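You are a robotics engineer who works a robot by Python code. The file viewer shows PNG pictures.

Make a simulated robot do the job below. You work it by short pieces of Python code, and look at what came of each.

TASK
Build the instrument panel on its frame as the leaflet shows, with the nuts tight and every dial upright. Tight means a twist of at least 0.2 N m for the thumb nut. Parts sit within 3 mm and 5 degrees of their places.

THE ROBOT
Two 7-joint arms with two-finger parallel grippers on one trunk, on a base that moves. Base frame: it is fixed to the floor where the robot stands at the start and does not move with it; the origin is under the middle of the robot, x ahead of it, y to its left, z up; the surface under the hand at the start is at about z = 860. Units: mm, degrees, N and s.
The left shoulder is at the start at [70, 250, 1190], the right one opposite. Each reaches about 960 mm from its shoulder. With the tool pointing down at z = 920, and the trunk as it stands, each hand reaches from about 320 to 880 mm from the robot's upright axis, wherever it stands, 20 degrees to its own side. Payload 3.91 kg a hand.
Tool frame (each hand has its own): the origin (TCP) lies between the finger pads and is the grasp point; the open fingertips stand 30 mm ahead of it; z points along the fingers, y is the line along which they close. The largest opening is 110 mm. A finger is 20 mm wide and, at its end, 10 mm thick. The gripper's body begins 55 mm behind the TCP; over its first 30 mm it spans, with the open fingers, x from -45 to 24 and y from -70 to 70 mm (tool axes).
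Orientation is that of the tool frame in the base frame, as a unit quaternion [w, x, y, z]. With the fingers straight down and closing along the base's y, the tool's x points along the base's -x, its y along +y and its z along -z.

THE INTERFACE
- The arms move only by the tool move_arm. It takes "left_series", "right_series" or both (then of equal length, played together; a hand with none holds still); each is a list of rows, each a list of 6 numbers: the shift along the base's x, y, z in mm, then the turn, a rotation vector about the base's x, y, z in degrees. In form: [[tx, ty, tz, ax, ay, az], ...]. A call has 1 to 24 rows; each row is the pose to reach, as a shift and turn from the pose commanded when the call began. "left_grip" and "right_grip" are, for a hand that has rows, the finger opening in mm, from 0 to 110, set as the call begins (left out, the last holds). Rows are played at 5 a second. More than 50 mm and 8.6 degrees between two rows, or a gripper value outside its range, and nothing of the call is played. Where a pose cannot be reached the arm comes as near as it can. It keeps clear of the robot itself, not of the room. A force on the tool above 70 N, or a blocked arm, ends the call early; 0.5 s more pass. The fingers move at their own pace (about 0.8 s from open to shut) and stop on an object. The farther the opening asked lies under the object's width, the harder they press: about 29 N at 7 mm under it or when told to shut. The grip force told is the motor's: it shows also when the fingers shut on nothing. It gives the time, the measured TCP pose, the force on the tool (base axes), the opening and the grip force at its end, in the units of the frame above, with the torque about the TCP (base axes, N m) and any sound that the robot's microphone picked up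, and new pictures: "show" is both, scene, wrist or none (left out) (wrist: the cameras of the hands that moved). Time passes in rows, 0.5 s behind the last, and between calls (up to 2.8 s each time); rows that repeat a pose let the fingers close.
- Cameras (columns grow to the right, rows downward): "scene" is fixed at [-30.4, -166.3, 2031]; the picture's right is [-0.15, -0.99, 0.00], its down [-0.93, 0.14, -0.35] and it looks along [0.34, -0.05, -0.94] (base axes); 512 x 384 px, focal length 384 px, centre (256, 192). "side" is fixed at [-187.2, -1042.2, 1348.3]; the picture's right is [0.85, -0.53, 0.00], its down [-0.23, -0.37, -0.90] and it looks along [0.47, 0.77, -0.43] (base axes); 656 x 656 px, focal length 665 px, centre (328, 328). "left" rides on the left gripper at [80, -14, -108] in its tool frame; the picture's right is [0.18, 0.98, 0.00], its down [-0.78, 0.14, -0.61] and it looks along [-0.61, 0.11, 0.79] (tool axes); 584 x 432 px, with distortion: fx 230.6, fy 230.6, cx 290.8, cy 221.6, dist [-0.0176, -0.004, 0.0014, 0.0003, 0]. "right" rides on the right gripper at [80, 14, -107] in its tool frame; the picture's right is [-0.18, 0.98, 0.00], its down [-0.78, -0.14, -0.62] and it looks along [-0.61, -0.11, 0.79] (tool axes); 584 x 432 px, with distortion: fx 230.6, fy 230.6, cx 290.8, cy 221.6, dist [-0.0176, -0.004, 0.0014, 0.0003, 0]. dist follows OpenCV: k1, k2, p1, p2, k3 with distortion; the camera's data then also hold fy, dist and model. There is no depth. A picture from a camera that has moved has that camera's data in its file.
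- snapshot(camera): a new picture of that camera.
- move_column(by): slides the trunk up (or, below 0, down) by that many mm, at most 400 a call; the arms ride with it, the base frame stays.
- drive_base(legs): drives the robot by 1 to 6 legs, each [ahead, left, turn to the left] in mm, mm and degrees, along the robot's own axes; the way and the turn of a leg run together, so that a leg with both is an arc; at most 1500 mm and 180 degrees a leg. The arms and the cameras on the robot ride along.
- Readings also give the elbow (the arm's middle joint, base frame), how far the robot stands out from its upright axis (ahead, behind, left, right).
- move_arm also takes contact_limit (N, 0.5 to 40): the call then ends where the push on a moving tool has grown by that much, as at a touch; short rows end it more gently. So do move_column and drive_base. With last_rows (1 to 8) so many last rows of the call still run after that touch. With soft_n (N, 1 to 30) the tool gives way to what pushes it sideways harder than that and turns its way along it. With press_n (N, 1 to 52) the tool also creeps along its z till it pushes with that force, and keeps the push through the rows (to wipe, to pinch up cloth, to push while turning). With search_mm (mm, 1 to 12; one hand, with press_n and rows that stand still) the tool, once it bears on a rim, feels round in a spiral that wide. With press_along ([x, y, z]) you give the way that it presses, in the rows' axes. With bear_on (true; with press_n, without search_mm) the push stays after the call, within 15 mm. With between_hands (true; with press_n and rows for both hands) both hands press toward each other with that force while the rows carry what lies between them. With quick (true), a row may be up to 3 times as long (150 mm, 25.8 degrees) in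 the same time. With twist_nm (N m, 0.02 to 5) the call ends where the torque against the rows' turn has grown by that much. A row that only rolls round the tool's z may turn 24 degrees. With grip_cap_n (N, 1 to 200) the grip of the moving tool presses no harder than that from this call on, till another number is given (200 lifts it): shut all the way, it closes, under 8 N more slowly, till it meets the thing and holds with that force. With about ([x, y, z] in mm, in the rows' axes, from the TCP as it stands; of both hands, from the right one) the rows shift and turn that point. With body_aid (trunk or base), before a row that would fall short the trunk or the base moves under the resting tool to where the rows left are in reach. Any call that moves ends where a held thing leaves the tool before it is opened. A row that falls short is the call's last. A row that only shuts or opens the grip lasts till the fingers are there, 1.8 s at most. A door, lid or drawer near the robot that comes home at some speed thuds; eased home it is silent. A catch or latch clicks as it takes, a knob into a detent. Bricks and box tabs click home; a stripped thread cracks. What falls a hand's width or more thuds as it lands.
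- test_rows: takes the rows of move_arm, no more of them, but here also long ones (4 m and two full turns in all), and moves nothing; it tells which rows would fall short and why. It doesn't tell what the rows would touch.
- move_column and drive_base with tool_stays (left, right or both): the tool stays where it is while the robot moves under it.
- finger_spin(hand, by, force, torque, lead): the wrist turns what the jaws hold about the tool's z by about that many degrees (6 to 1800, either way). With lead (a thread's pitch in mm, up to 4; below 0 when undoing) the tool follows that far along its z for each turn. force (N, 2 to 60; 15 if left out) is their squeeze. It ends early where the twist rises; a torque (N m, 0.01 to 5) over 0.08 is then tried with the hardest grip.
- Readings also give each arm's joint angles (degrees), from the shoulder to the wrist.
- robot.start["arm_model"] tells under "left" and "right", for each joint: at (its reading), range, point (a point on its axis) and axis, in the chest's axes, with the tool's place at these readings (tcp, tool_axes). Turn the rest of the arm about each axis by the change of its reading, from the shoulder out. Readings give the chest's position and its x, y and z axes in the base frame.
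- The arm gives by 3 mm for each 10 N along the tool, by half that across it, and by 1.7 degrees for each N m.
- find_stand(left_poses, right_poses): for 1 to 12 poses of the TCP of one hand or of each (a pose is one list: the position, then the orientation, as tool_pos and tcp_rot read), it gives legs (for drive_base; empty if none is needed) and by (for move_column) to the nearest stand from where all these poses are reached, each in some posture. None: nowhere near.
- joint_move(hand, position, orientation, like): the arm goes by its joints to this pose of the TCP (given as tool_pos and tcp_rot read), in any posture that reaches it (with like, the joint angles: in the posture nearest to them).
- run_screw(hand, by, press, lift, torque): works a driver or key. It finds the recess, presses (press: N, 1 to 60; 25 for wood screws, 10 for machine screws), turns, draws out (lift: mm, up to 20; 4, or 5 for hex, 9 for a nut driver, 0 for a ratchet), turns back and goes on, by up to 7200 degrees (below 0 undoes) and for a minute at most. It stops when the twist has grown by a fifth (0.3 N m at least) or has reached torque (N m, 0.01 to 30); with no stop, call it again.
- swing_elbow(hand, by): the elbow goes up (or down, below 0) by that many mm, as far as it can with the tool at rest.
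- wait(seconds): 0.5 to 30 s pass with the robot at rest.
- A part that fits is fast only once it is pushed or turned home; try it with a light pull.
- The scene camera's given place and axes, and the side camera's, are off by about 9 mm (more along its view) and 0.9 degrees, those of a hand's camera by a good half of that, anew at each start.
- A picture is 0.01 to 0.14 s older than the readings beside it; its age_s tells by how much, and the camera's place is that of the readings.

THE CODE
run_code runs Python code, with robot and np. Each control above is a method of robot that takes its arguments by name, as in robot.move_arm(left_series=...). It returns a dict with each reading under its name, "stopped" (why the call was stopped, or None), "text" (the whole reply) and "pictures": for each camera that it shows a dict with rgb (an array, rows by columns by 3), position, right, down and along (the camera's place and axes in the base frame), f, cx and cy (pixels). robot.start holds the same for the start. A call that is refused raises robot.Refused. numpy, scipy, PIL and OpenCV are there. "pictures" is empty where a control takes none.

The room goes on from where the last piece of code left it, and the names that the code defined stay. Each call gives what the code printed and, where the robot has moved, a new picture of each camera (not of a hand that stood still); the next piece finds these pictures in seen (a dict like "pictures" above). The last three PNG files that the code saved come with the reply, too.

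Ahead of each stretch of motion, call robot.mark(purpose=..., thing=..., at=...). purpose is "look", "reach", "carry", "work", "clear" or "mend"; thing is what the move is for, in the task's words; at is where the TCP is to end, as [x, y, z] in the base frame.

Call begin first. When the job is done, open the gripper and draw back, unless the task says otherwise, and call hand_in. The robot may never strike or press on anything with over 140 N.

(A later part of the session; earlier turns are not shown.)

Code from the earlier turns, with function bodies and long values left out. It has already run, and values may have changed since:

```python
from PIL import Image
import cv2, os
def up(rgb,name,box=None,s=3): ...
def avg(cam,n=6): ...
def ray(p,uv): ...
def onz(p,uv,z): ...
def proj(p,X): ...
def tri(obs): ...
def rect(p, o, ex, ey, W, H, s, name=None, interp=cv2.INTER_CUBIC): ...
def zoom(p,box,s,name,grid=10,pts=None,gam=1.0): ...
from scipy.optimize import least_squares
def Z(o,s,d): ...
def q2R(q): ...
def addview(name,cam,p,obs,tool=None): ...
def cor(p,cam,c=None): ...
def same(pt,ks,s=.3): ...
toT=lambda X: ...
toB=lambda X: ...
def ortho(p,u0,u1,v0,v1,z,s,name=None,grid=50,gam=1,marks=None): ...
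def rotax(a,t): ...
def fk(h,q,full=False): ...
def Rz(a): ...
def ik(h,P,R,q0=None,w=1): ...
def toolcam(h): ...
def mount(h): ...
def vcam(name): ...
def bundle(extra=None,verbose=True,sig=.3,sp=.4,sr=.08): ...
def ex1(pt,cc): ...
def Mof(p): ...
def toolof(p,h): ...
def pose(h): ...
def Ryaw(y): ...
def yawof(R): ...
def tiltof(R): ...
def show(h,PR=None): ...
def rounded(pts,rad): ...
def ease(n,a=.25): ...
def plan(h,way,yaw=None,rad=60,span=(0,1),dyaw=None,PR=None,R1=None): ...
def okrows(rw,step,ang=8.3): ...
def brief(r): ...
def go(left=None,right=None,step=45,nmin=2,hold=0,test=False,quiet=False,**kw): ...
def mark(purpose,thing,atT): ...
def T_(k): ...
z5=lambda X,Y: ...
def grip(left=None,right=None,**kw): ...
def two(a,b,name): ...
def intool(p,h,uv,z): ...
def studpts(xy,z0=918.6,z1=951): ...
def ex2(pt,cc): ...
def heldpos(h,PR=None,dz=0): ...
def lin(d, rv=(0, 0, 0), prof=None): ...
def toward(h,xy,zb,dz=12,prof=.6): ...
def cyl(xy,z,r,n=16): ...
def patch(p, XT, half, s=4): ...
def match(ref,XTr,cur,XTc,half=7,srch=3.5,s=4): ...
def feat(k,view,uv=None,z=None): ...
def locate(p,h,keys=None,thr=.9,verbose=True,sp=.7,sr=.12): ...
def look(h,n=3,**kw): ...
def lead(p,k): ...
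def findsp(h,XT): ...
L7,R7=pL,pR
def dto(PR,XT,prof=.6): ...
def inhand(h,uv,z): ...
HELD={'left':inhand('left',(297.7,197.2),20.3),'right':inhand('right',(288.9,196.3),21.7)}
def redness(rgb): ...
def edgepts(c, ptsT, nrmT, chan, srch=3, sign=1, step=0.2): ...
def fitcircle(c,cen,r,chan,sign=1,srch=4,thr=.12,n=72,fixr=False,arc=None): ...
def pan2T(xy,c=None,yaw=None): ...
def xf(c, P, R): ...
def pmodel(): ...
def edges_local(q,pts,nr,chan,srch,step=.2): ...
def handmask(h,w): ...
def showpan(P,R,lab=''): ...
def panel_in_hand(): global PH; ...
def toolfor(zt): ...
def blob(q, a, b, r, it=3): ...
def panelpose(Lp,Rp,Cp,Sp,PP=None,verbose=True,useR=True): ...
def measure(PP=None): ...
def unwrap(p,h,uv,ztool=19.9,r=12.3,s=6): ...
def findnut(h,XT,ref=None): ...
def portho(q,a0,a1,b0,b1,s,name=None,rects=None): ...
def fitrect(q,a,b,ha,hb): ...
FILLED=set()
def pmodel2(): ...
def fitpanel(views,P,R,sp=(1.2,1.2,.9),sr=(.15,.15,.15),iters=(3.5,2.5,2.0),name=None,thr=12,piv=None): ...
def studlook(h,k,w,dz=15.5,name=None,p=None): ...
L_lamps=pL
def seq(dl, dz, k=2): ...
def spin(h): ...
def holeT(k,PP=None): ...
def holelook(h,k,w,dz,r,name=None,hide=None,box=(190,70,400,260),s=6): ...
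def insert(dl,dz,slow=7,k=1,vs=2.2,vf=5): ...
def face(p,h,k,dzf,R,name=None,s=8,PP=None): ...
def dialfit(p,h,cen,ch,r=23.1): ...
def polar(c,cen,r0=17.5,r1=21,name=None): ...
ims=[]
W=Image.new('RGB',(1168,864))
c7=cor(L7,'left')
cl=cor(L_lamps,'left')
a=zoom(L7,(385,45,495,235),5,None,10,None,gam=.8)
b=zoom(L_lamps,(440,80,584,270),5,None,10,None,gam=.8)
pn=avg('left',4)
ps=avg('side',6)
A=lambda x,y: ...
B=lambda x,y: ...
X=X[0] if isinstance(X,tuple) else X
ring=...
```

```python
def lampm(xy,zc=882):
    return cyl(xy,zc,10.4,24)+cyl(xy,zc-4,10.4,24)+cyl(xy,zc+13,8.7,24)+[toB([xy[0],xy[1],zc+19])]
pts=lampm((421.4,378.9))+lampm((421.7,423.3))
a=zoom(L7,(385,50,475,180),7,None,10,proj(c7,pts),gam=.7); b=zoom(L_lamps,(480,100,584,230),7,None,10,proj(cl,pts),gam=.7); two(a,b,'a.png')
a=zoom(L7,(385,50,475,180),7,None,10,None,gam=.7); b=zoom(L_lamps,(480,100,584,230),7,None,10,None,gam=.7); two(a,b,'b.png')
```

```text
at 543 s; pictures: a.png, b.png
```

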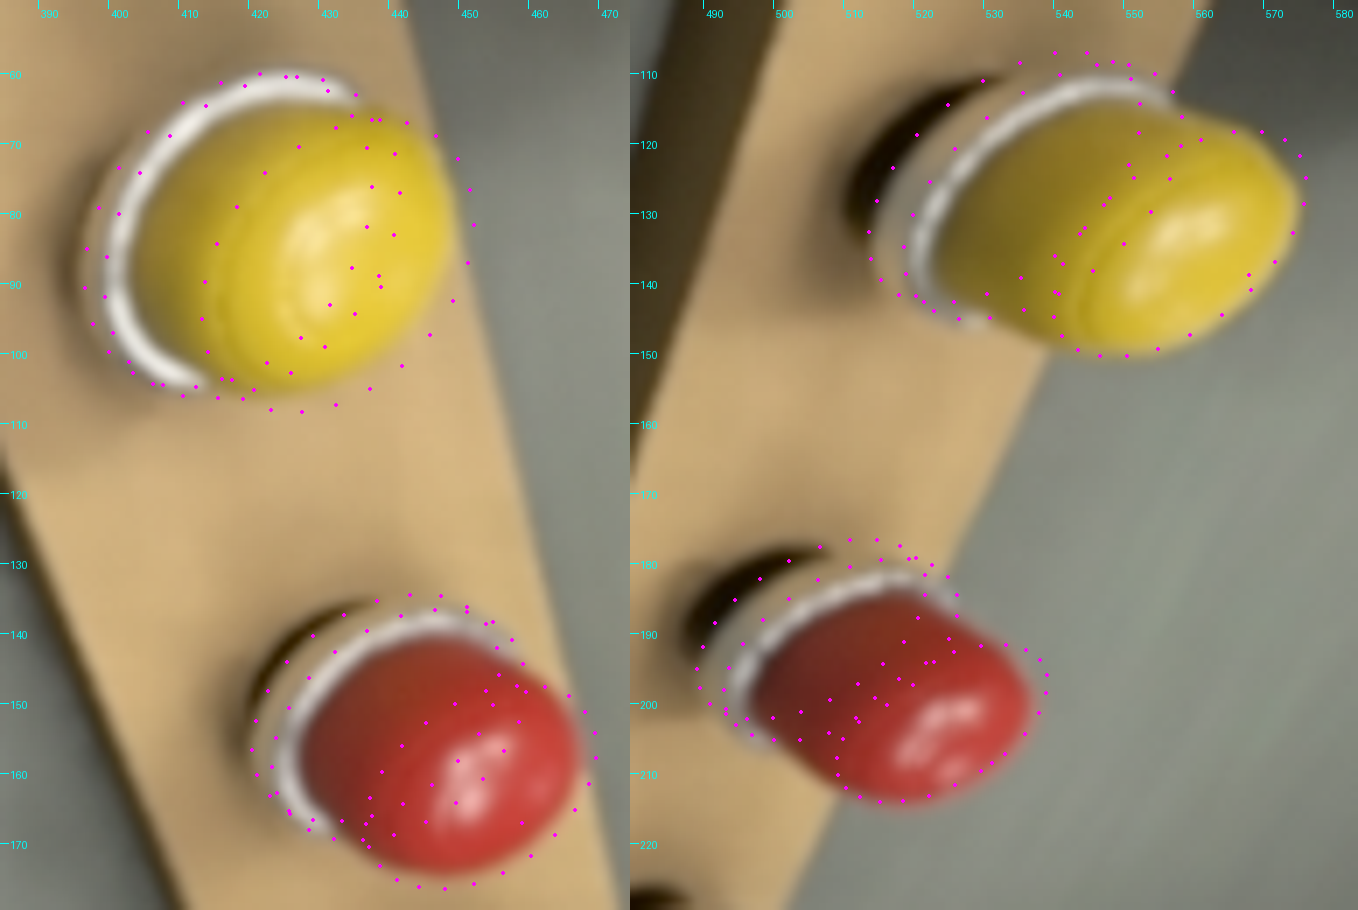

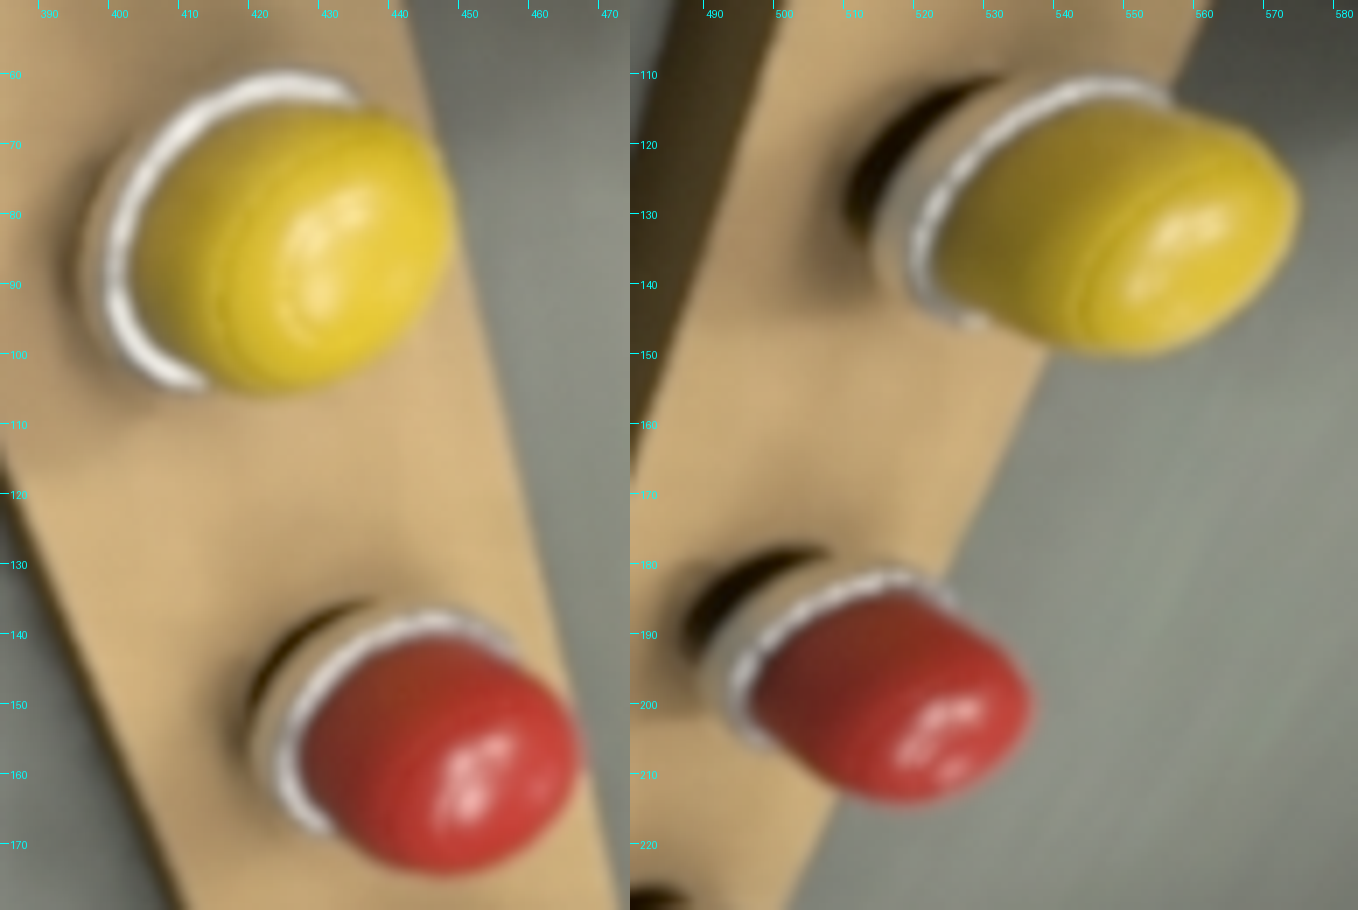

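```python
P0=toT(pose('left')[0])
pl=lead(plan('left',[[P0[0],P0[1],1018],[405,365,1008],[421.7,423.3,980],[421.7,423.3,943]],yaw=0,rad=35,span=(.1,.9)),2)
t=go(left=pl,test=True,nmin=6,step=45)
if 'every row is in reach' in t['text']:
    mark('reach','red lamp',[421.7,423.3,914])
    go(left=pl,nmin=6,step=45,left_grip=68)
    p=avg('left',4); c=cor(p,'left'); PR=toolof(p,'left'); show('left',PR); L23=p
    pts=lampm((421.4,378.9))+lampm((421.7,423.3))+lampm((421.5,468))
    a=zoom(p,(215,130,385,215),8,None,10,None,gam=.7); b=zoom(p,(215,130,385,215),8,None,10,proj(c,pts),gam=.7)
    W=Image.new('RGB',(a.width,a.height*2)); W.paste(a,(0,0)); W.paste(b,(0,a.height)); W.save('a.png')
```

```text
18 every row is in reach
rows 18
t=548.2 stopped=None
 left T[424.7 422.4 937.8] yaw -0.5 F(T)[-0.1  0.2  0.3] M(T)[-0.03, -0.0, -0.02] w 67.5 g 0.0 q[75, 69, -82, 96, -96, 84, -154]
 right T[ 248.2 -466.3 1062.2] yaw -44.2 F(T)[-0.4 -0.8  0.3] M(T)[0.04, 0.0, 0.01] w 100.6 g 0.0 q[81, 90, -72, 131, -84, 96, -94]
 left joints allow a turn about the tool's z of: [10.0, -320.0]
left T [423.43, 423.72, 937.96] yaw -0.44 tilt [0.02, 0.13]
at 548 s; pictures: scene, left, side, a.png
```

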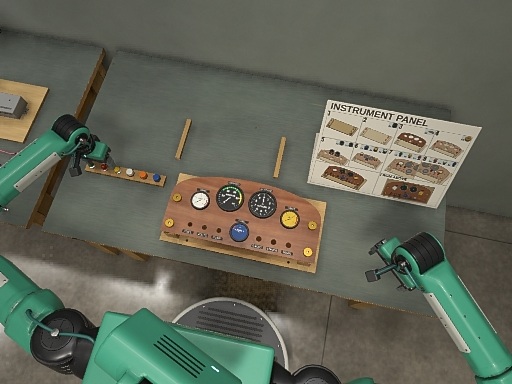

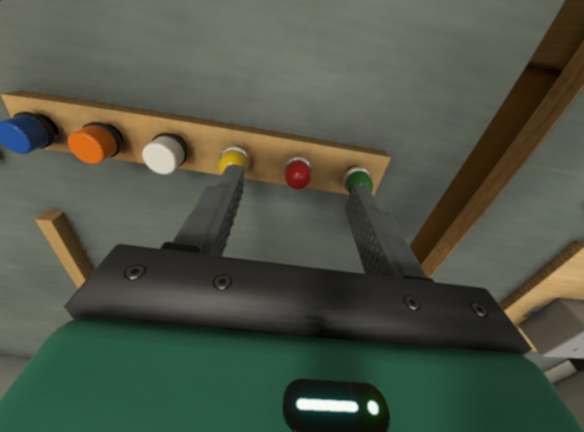

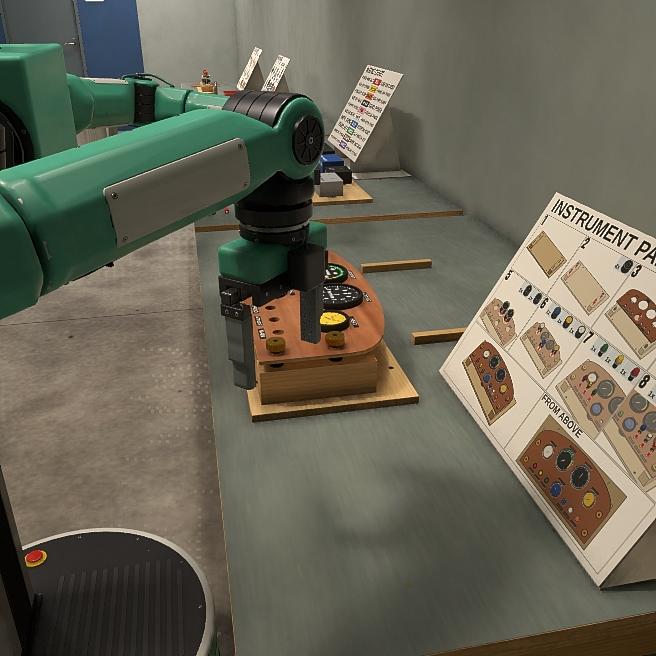

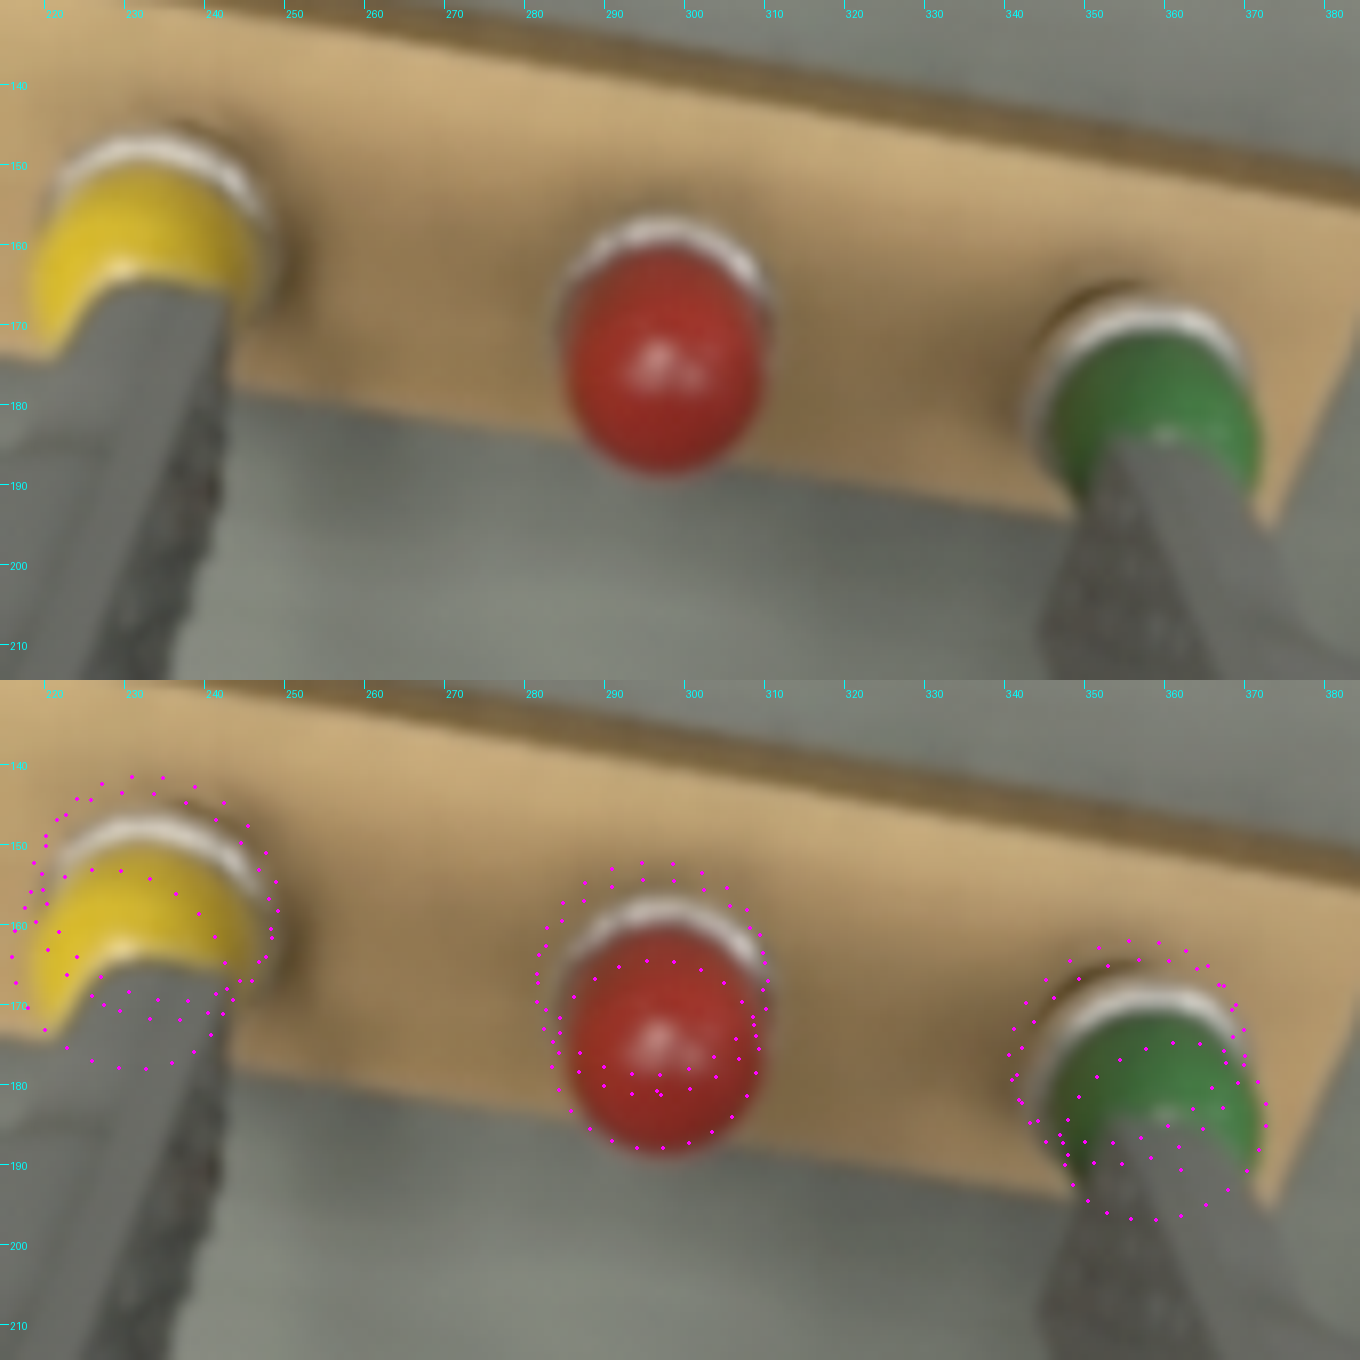

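```python
def chroma(rgb,col):
    a=rgb.astype(float); S=a.sum(2)+30; R_,G_,B_=a[...,0],a[...,1],a[...,2]
    return {'r':(R_-1.7*G_+.7*B_*0)/S,'y':(G_-1.7*B_)/S,'g':(G_-R_)/S,'b':(B_-R_)/S,'o':(R_-1.0*G_-1.0*B_)/S}[col]
def blob(c,uv,col,half=30,s=6,frac=.5):
    x0,y0=int(uv[0])-half,int(uv[1])-half; x0=max(0,x0); y0=max(0,y0)
    sub=cv2.resize(c['rgb'][y0:y0+2*half,x0:x0+2*half].astype(np.float32),None,fx=s,fy=s,interpolation=cv2.INTER_CUBIC)
    a=sub; R_,G_,B_=a[...,0],a[...,1],a[...,2]
    ch=chroma(sub,col); sx,sy=int((uv[0]-x0+.5)*s),int((uv[1]-y0+.5)*s)
    hi=np.median(ch[sy-5*s:sy+5*s,sx-5*s:sx+5*s]); lo=np.median(np.concatenate([ch[0],ch[-1],ch[:,0],ch[:,-1]]))
    m=(ch>lo+frac*(hi-lo)).astype(np.uint8); n,lab=cv2.connectedComponents(m); ids=lab[sy-4*s:sy+4*s,sx-4*s:sx+4*s]; k=np.bincount(ids[ids>0]).argmax()
    cs,_=cv2.findContours((lab==k).astype(np.uint8),cv2.RETR_EXTERNAL,cv2.CHAIN_APPROX_NONE); q=max(cs,key=len)[:,0].astype(float)
    return (q+.5)/s-.5+[x0,y0]
DIRS=np.stack([np.cos(np.arange(36)*np.pi/18),np.sin(np.arange(36)*np.pi/18)],1)
def supp(q): return (q@DIRS.T).max(0)
def lens(xy,zc,Rl,hl,hd):
    prof=[(Rl,zc),(Rl,zc+hl)]+[(Rl*np.cos(t),zc+hl+hd*np.sin(t)) for t in np.radians([15,30,45,60,75,89])]
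    an=np.arange(48)*np.pi/24
    return toB(np.concatenate([np.stack([xy[0]+r*np.cos(an),xy[1]+r*np.sin(an),z+0*an],1) for r,z in prof]))
c23=cor(L23,'left')
obs=[(cc,blob(cc,proj(cc,toB(np.array([[422,423.3,889.]])))[0],'r')) for cc in (c7,cl,c23)]
def res(x):
    o=[]
    for i,(cc,q) in enumerate(obs):
        d=x[6+3*i:9+3*i]; o+=list((supp(proj(cc,lens(x[:2]+d[:2],x[2]+d[2],*x[3:6])))-supp(q))/.5)+list(d/.8)
    return o
s=least_squares(res,[422,423.3,882,8.5,11,6]+[0]*9); print(s.x.round(2),np.std(s.fun))
ims=[zoom(cc,tuple(int(v) for v in (q[:,0].mean()-30,q[:,1].mean()-30,q[:,0].mean()+30,q[:,1].mean()+30)),8,None,10,q[::12],gam=.7) for cc,q in obs]
W=Image.new('RGB',(1440,480))
for i,m in enumerate(ims): W.paste(m,(480*i,0))
W.save('a.png')
```

```text
[422.2 423.7 884.5   8.1   8.8   5.9  -0.3  -0.9  -0.3  -0.1   0.2  -0.2   0.4   0.7   0.5] 0.4419800998079454
at 548 s; pictures: a.png
```

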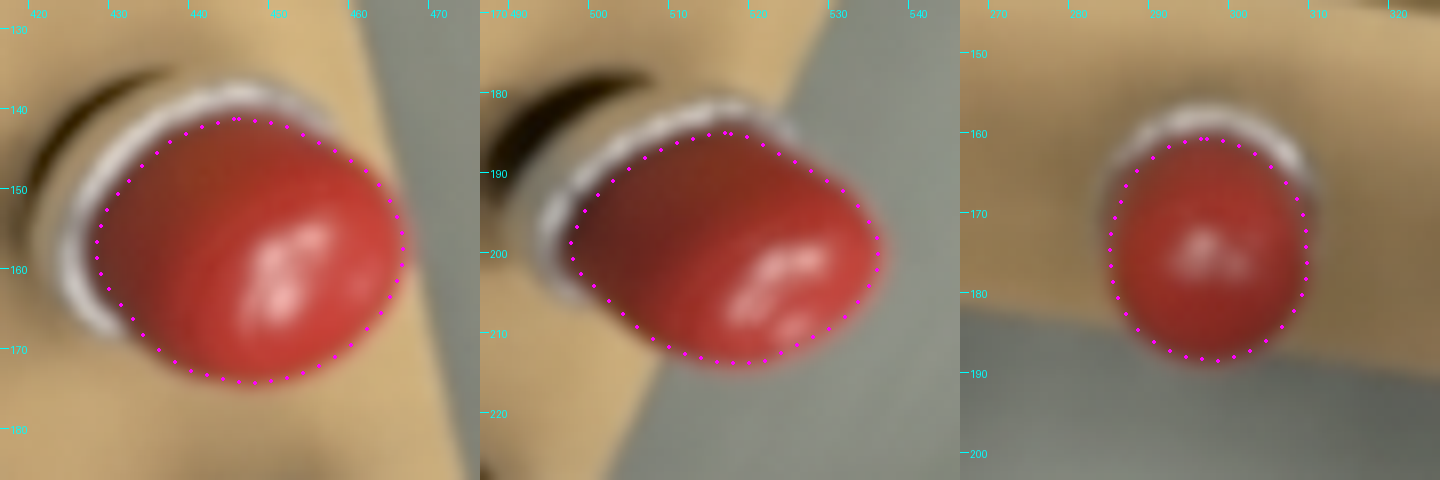

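```python
d=np.array([422.6,424.4,915.2])-toT(PR[0]); print(d)
go(left=lead(lin([d[0]*.7,d[1]*.7,d[2]],prof=.5),2),nmin=6,step=10,left_grip=30)
grip(left=0)
p=avg('left',4); c=cor(p,'left'); PR=toolof(p,'left'); show('left',PR); L24=p
zoom(p,(250,130,350,230),10,'a.png',10,proj(c,lens((422.6,424.4),883.3,8.5,10,6)[:96:2]),gam=.7)
```

```text
[ -0.8   0.7 -22.8]
rows 6
t=550.1 stopped=None
 left T[422.1 423.4 916.5] yaw 0.1 F(T)[-0.5 -0.2  0.6] M(T)[-0.01, -0.04, 0.01] w 29.7 g 0.0 q[73, 69, -83, 96, -97, 82, -153]
 right T[ 248.2 -466.2 1062.2] yaw -44.2 F(T)[-0.2  0.5  0.1] M(T)[0.04, -0.02, -0.01] w 100.6 g 0.0 q[81, 90, -72, 131, -84, 96, -94]
 left joints allow a turn about the tool's z of: [10.0, -320.0]
t=550.6 stopped=None
 left T[422.3 422.8 916.2] yaw -0.4 F(T)[-0.3  1.1  1.5] M(T)[0.08, 0.01, -0.02] w 16.7 g 29.0 q[73, 69, -83, 96, -97, 82, -154]
 right T[ 248.2 -466.2 1062.2] yaw -44.2 F(T)[-0.5 -0.3  0.2] M(T)[-0.01, -0.0, 0.01] w 100.6 g 0.0 q[81, 90, -72, 131, -84, 96, -94]
 left joints allow a turn about the tool's z of: [10.0, -320.0]
left T [421.64, 424.18, 916.51] yaw -0.43 tilt [-0.04, 0.23]
at 551 s; pictures: scene, left, side, a.png
```

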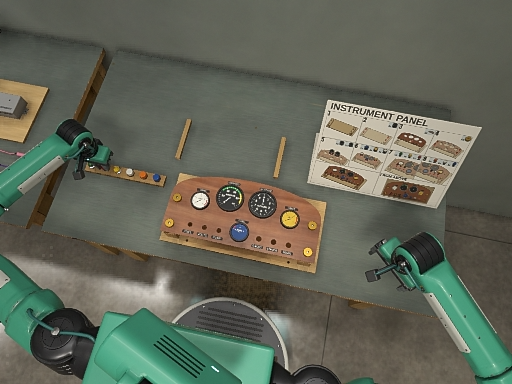

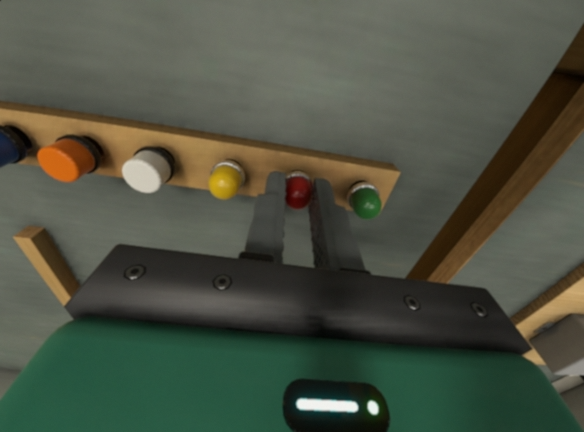

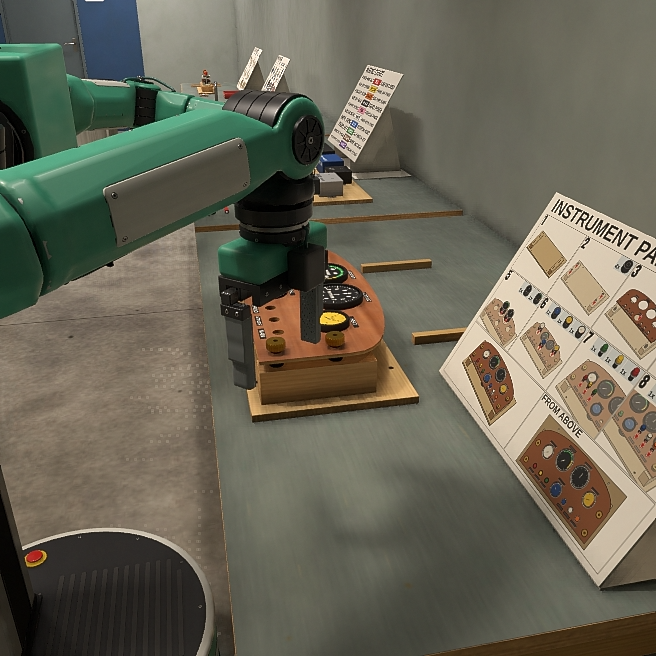

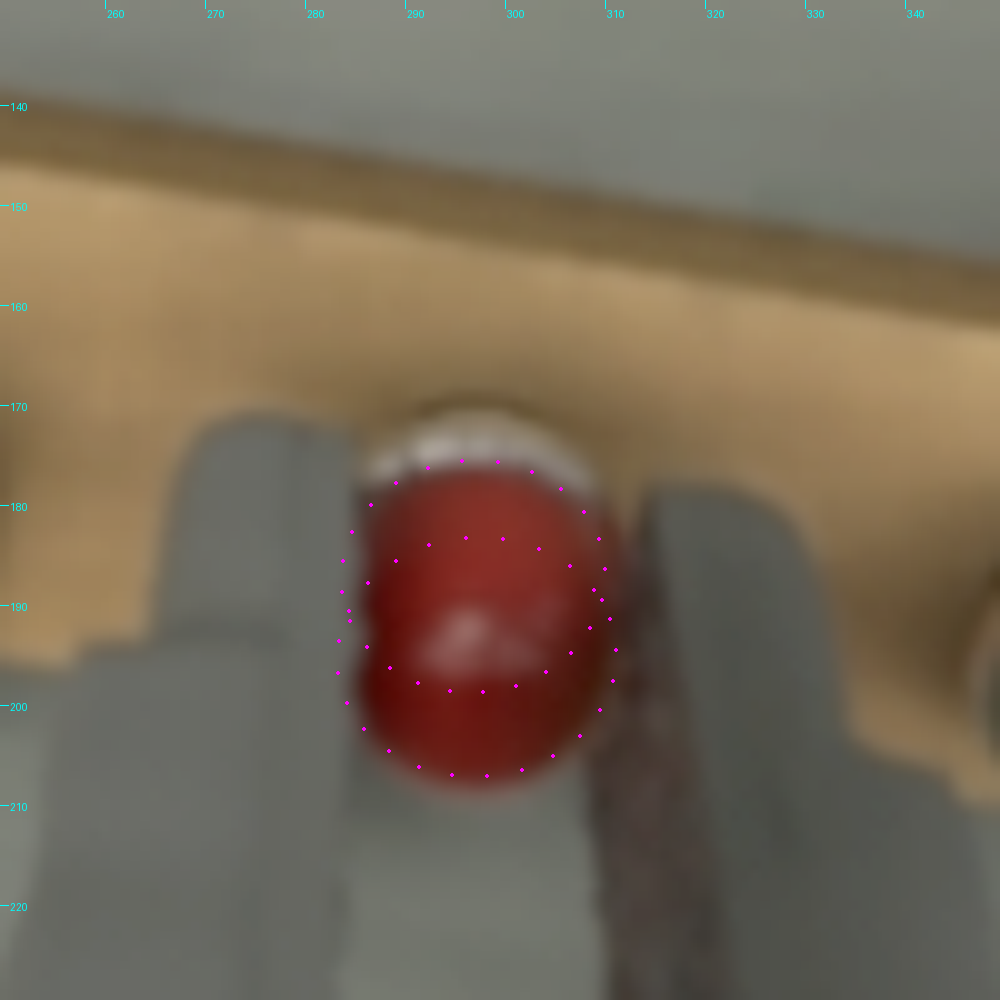

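```python
HELD['left']=PR[1].T@(toB([423.1,424.3,899.5])-PR[0]); print(HELD['left'])
YT=0; DZ=41.5
s=holeT('l1'); off=toT(Ryaw(YT)@(HELD['left']+[0,0,DZ])); G=s-off; print(G)
P0=toT(pose('left')[0])
pl=plan('left',[[P0[0],P0[1],985],[385,335,1030],[G[0],G[1],1034],[G[0],G[1],G[2]+15]],yaw=YT,rad=30,span=(.2,.9))
n=next(n for n in range(8,25) if okrows(pl(n),40)); rows=pl(n); print(np.round(rows[:4],1)); deep=list(rows[-1]); deep[2]-=40
t=robot.test_rows(left_series=rows+[deep]); print(n,t['text'])
if 'every row is in reach' in t['text']:
    mark('carry','red lamp',[G[0],G[1],G[2]-20])
    go(left=pl,step=40)
    p,PR,e,im=holelook('left','l1',17,DZ,6.5,None,box=(260,125,340,215),s=10)
    two(zoom(p,(260,125,340,215),10,None,10,None,gam=.6),im,'a.png')
```

```text
[-1.5  0.1 17. ]
[281.2  84.8 997.7]
[[  0.   -0.   11.6   0.    0.    0. ]
 [ -0.   -0.   34.4   0.    0.    0. ]
 [ -5.8  -6.4  66.7   0.    0.    0. ]
 [-27.8 -30.7  87.8  -0.    0.    0. ]]
14 every row is in reach
rows 14
t=554.4 stopped=None
 left T[ 284.    84.2 1011.3] yaw 0.1 F(T)[-0.1  0.1 -0.3] M(T)[0.01, 0.03, 0.01] w 16.7 g 28.5 q[82, 41, -82, 129, -94, 96, -93]
 right T[ 248.8 -467.6 1061.5] yaw -44.2 F(T)[-0.7 -0.2 -0.2] M(T)[0.04, 0.01, -0.02] w 100.6 g 0.1 q[81, 90, -72, 131, -84, 96, -94]
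 left joints allow a turn about the tool's z of: [70.0, -260.0]
panel fit [0.25, -0.18, -1.08, 0.01, -0.04, -0.13] n 190 med px 0.18 bias [-0.04, 0.35]
left l1 hole [282.98, 84.77, 938.11] held-hole [1.85, -1.35, 13.47] yaw 0.1 tilt [0.24, -0.24]
at 554 s; pictures: scene, left, side, a.png
```

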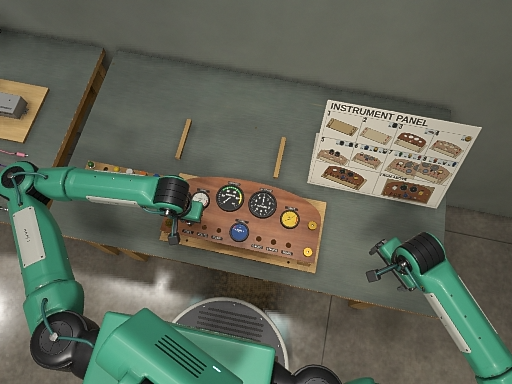

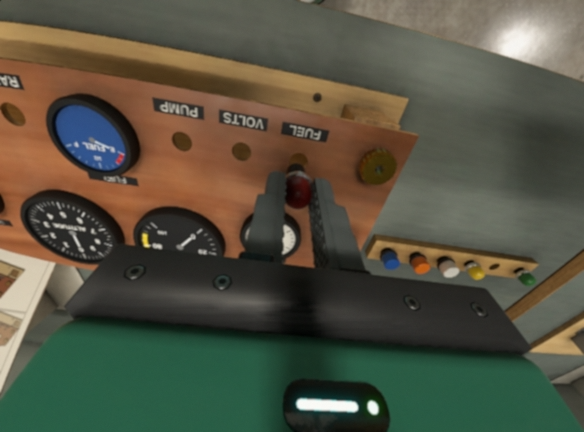

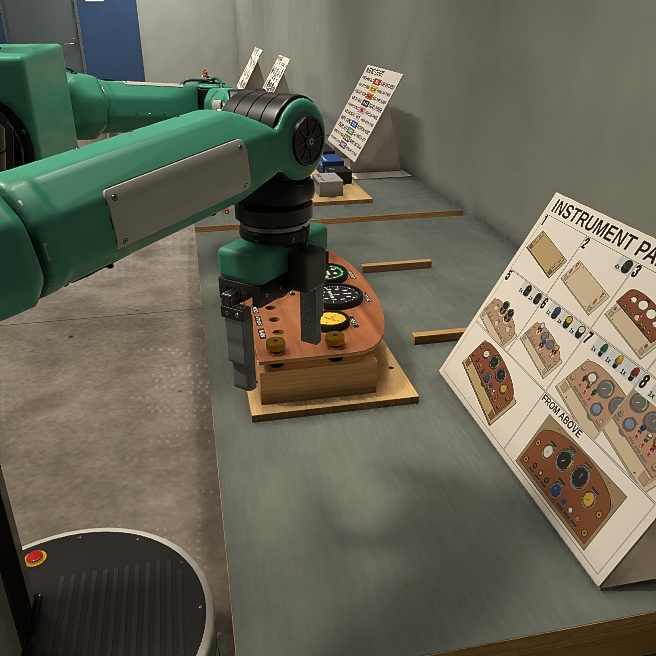

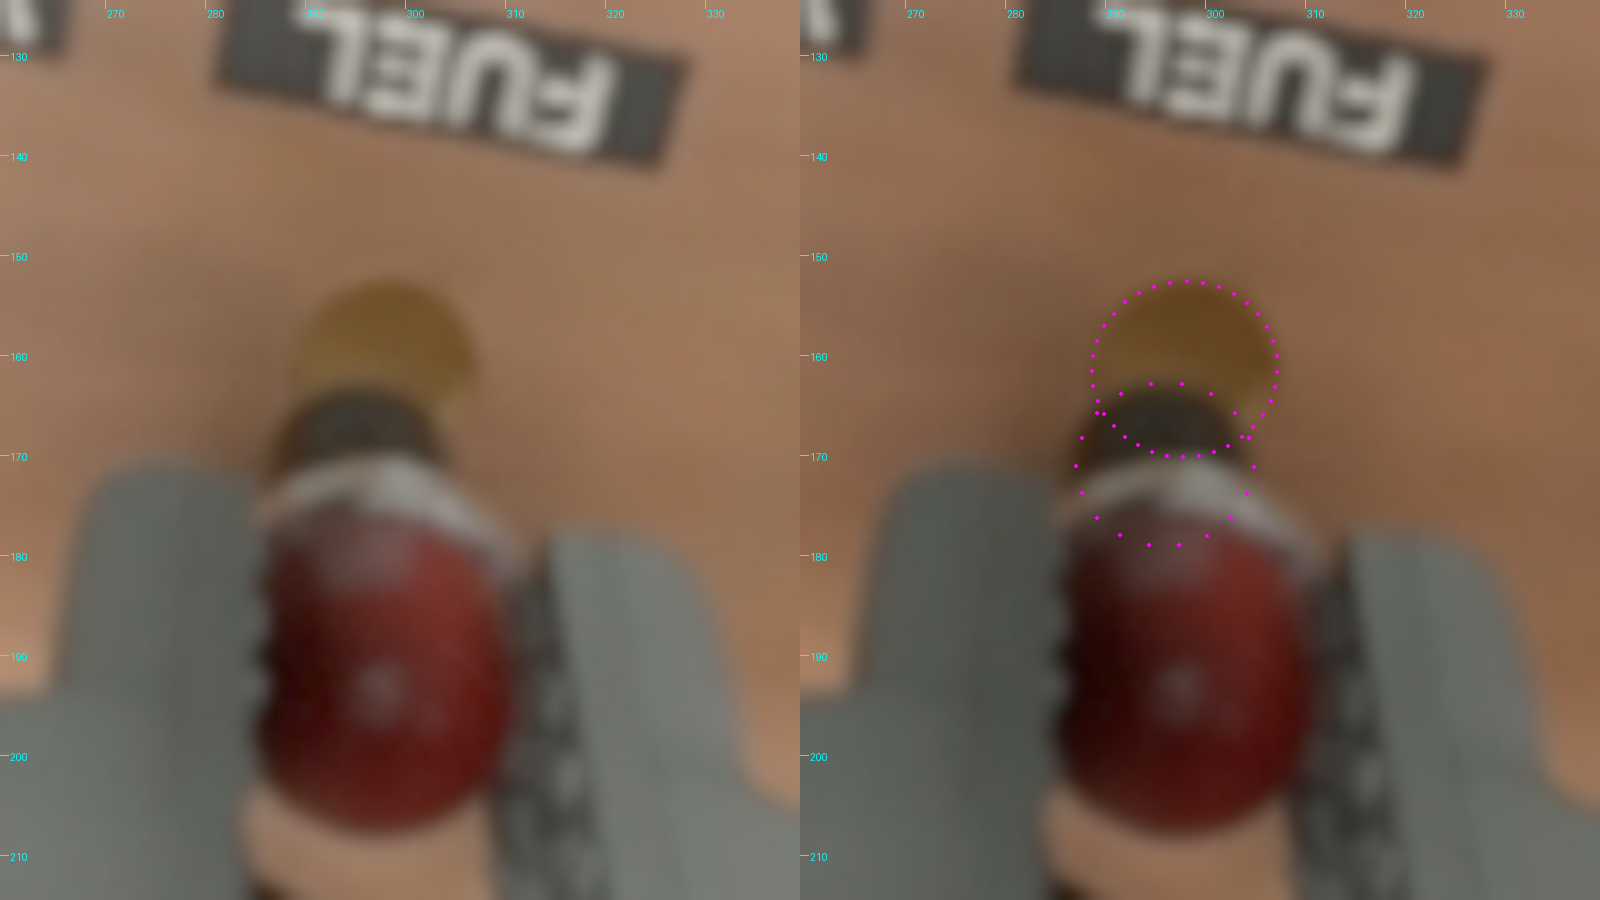

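```python
HELD['left']=HELD['left']+[0,-.4,0]; e=e+[0,-.4,0]
go(left=lin([-e[0]*.6,-e[1]*.6,-(e[2]-3.5)],prof=.7),nmin=3,step=8,quiet=True)
BOX=(265,140,335,215)
def hl(k,w,dz,r):
    p,PR,e,im=holelook('left',k,w,dz,r,None,box=BOX,s=10)
    two(zoom(p,BOX,10,None,10,None,gam=.6),im,'a.png'); return p,PR,e
p,PR,e=hl('l1',17,DZ,6.2)
```

```text
panel fit [0.46, -0.38, -0.16, -0.01, 0.02, -0.13] n 169 med px 0.17 bias [-0.01, 0.35]
left l1 hole [283.14, 84.55, 939.05] held-hole [-0.68, 0.0, 3.38] yaw 0.0 tilt [0.14, -0.24]
at 555 s; pictures: scene, left, side, a.png
```

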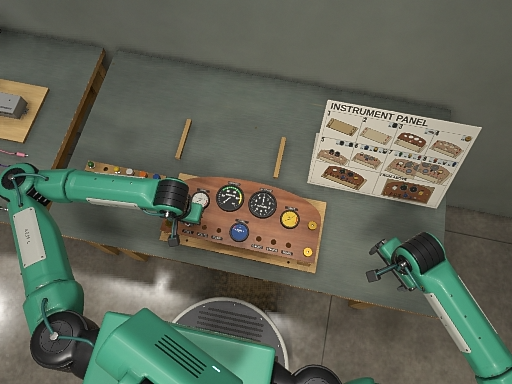

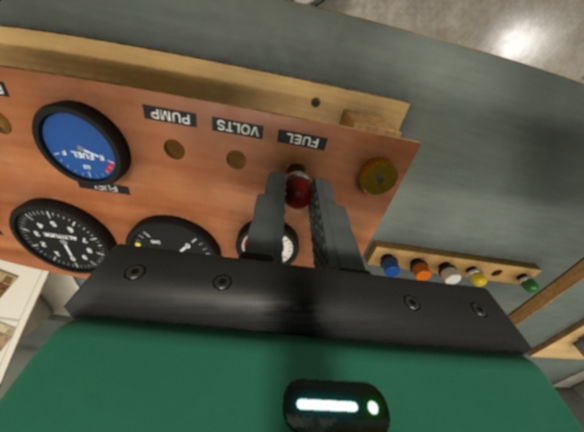

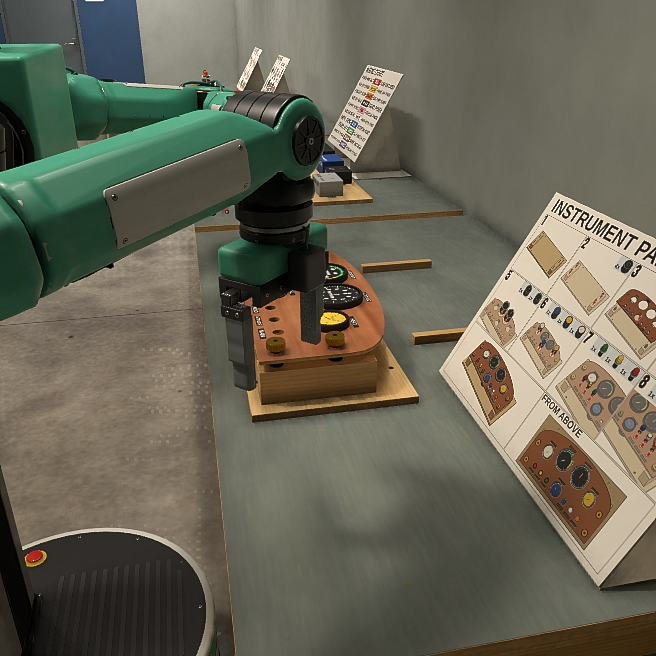

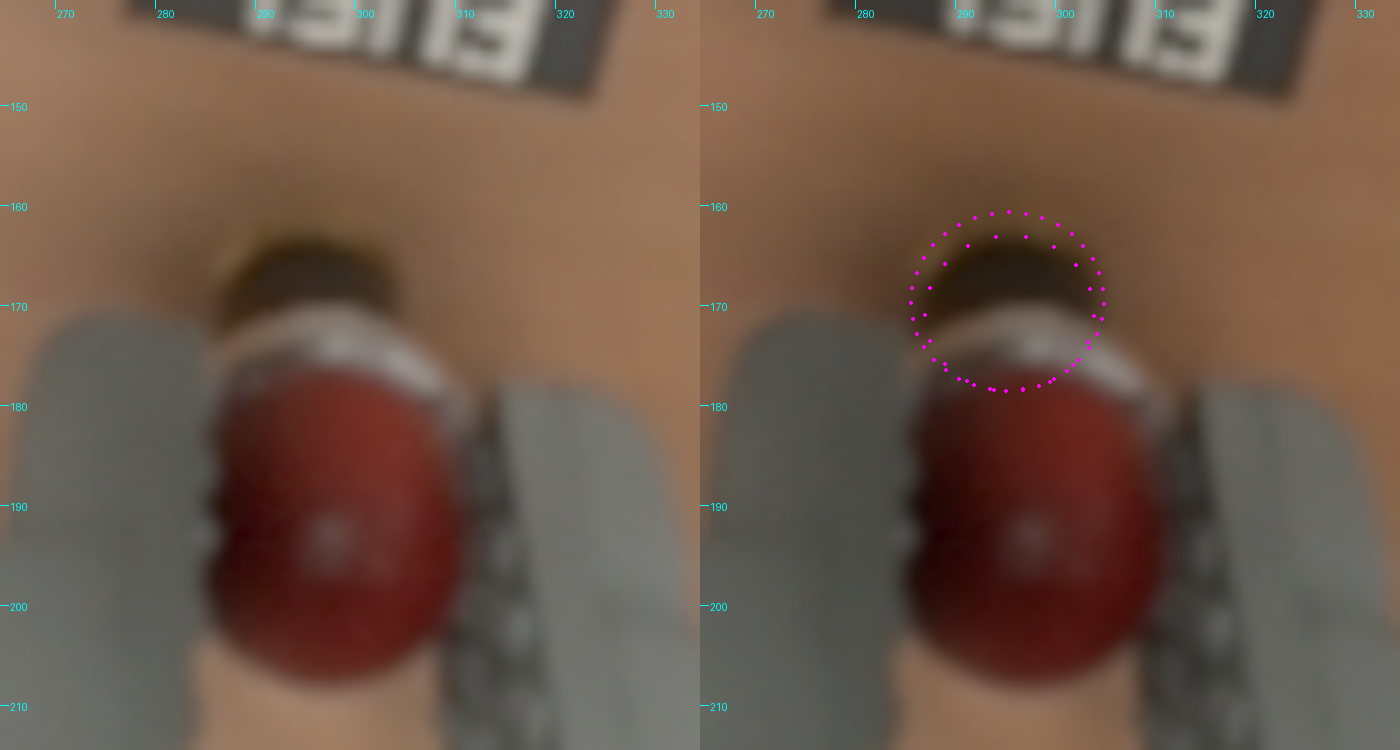

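```python
z0=toT(PR[0])[2]; e0=e.copy()
r=robot.move_arm(left_series=insert(-e[:2]*.8,e[2]+21+2,slow=7,vf=4),contact_limit=6); brief(r); print(r['text'].split('\n')[-3:])
p,PR,e=hl('l1',17,DZ,6.2)
```

```text
t=557.6 stopped=None
 left T[281.5  84.8 975.7] yaw 0.1 F(T)[ 1.2 -0.4  2.4] M(T)[0.1, 0.01, -0.01] w 16.7 g 29.0 q[78, 42, -84, 129, -99, 94, -94]
 right T[ 248.9 -467.6 1061.5] yaw -44.2 F(T)[-0.2  0.8  0.1] M(T)[0.01, 0.04, -0.01] w 100.6 g 0.0 q[81, 90, -72, 131, -84, 96, -94]
 left joints allow a turn about the tool's z of: [80.0, -270.0]
 heard: snap
['chest position: [-144.2, -0.4, 1207.0]', 'chest axes: [[0.9426, -0.3338, -0.0029], [0.3338, 0.9426, 0.001], [0.0024, -0.0019, 1.0]]', 'heard: snap']
panel fit [1.55, -1.32, -0.12, 0.13, 0.04, -0.13] n 150 med px 0.14 bias [0.03, 0.34]
left l1 hole [284.23, 83.65, 939.09] held-hole [0.01, -0.35, -21.44] yaw 0.1 tilt [0.19, -0.05]
at 558 s; pictures: scene, left, side, a.png
```

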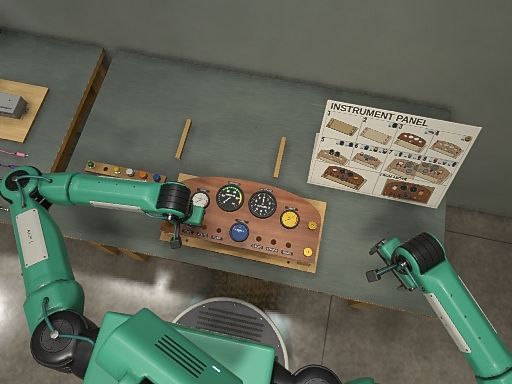

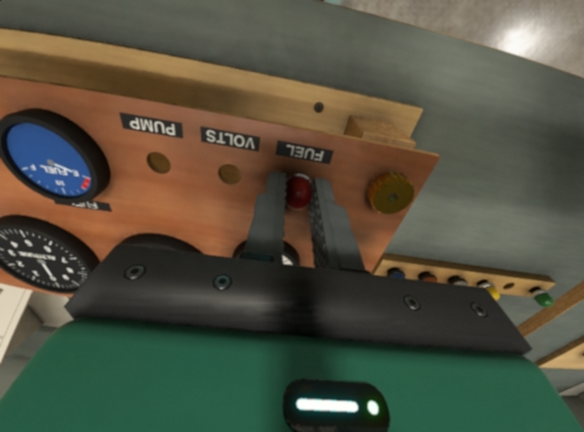

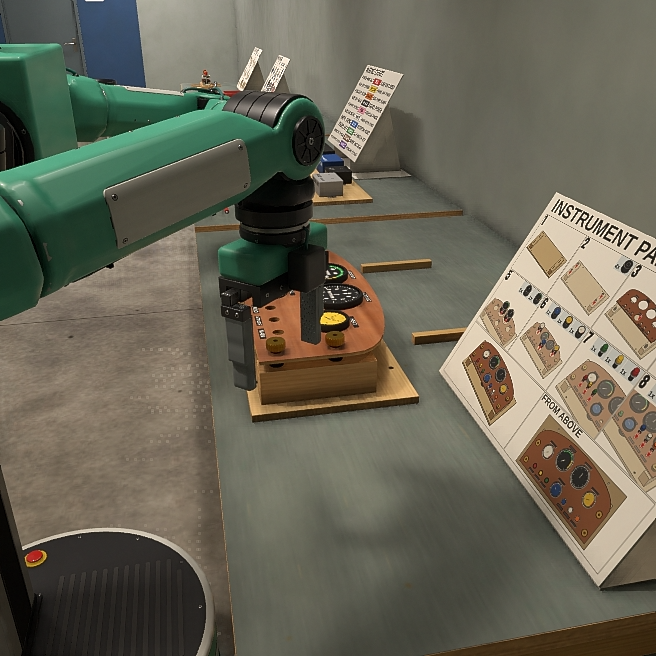

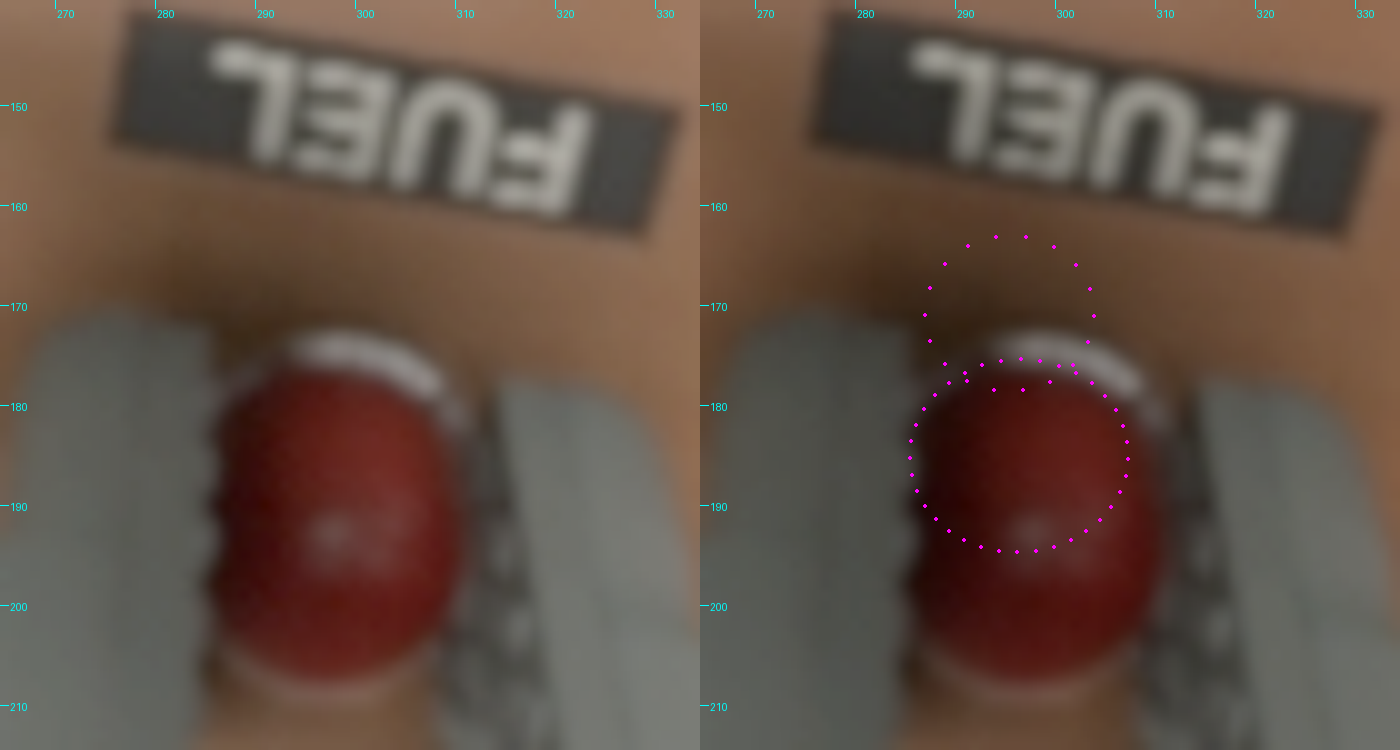

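```python
r=robot.move_arm(left_series=[[0]*6]*2,press_n=10); brief(r)
p,PR,e=hl('l1',17,DZ,6.2)
```

```text
t=558.1 stopped=None
 left T[281.5  84.8 975.6] yaw 0.1 F(T)[ 1.9 -0.   9.9] M(T)[0.09, 0.01, -0.03] w 16.7 g 28.9 q[78, 42, -84, 129, -99, 94, -94]
 right T[ 248.4 -468.  1061.4] yaw -44.2 F(T)[-1.  -0.1 -0.5] M(T)[0.01, -0.02, 0.0] w 100.6 g 0.1 q[81, 90, -72, 131, -84, 96, -94]
 left joints allow a turn about the tool's z of: [80.0, -270.0]
panel fit [1.56, -1.36, -0.05, 0.1, 0.05, -0.11] n 151 med px 0.16 bias [0.03, 0.34]
left l1 hole [284.24, 83.59, 939.17] held-hole [0.07, -0.44, -21.5] yaw 0.1 tilt [0.28, -0.06]
at 558 s; pictures: scene, side, a.png
```

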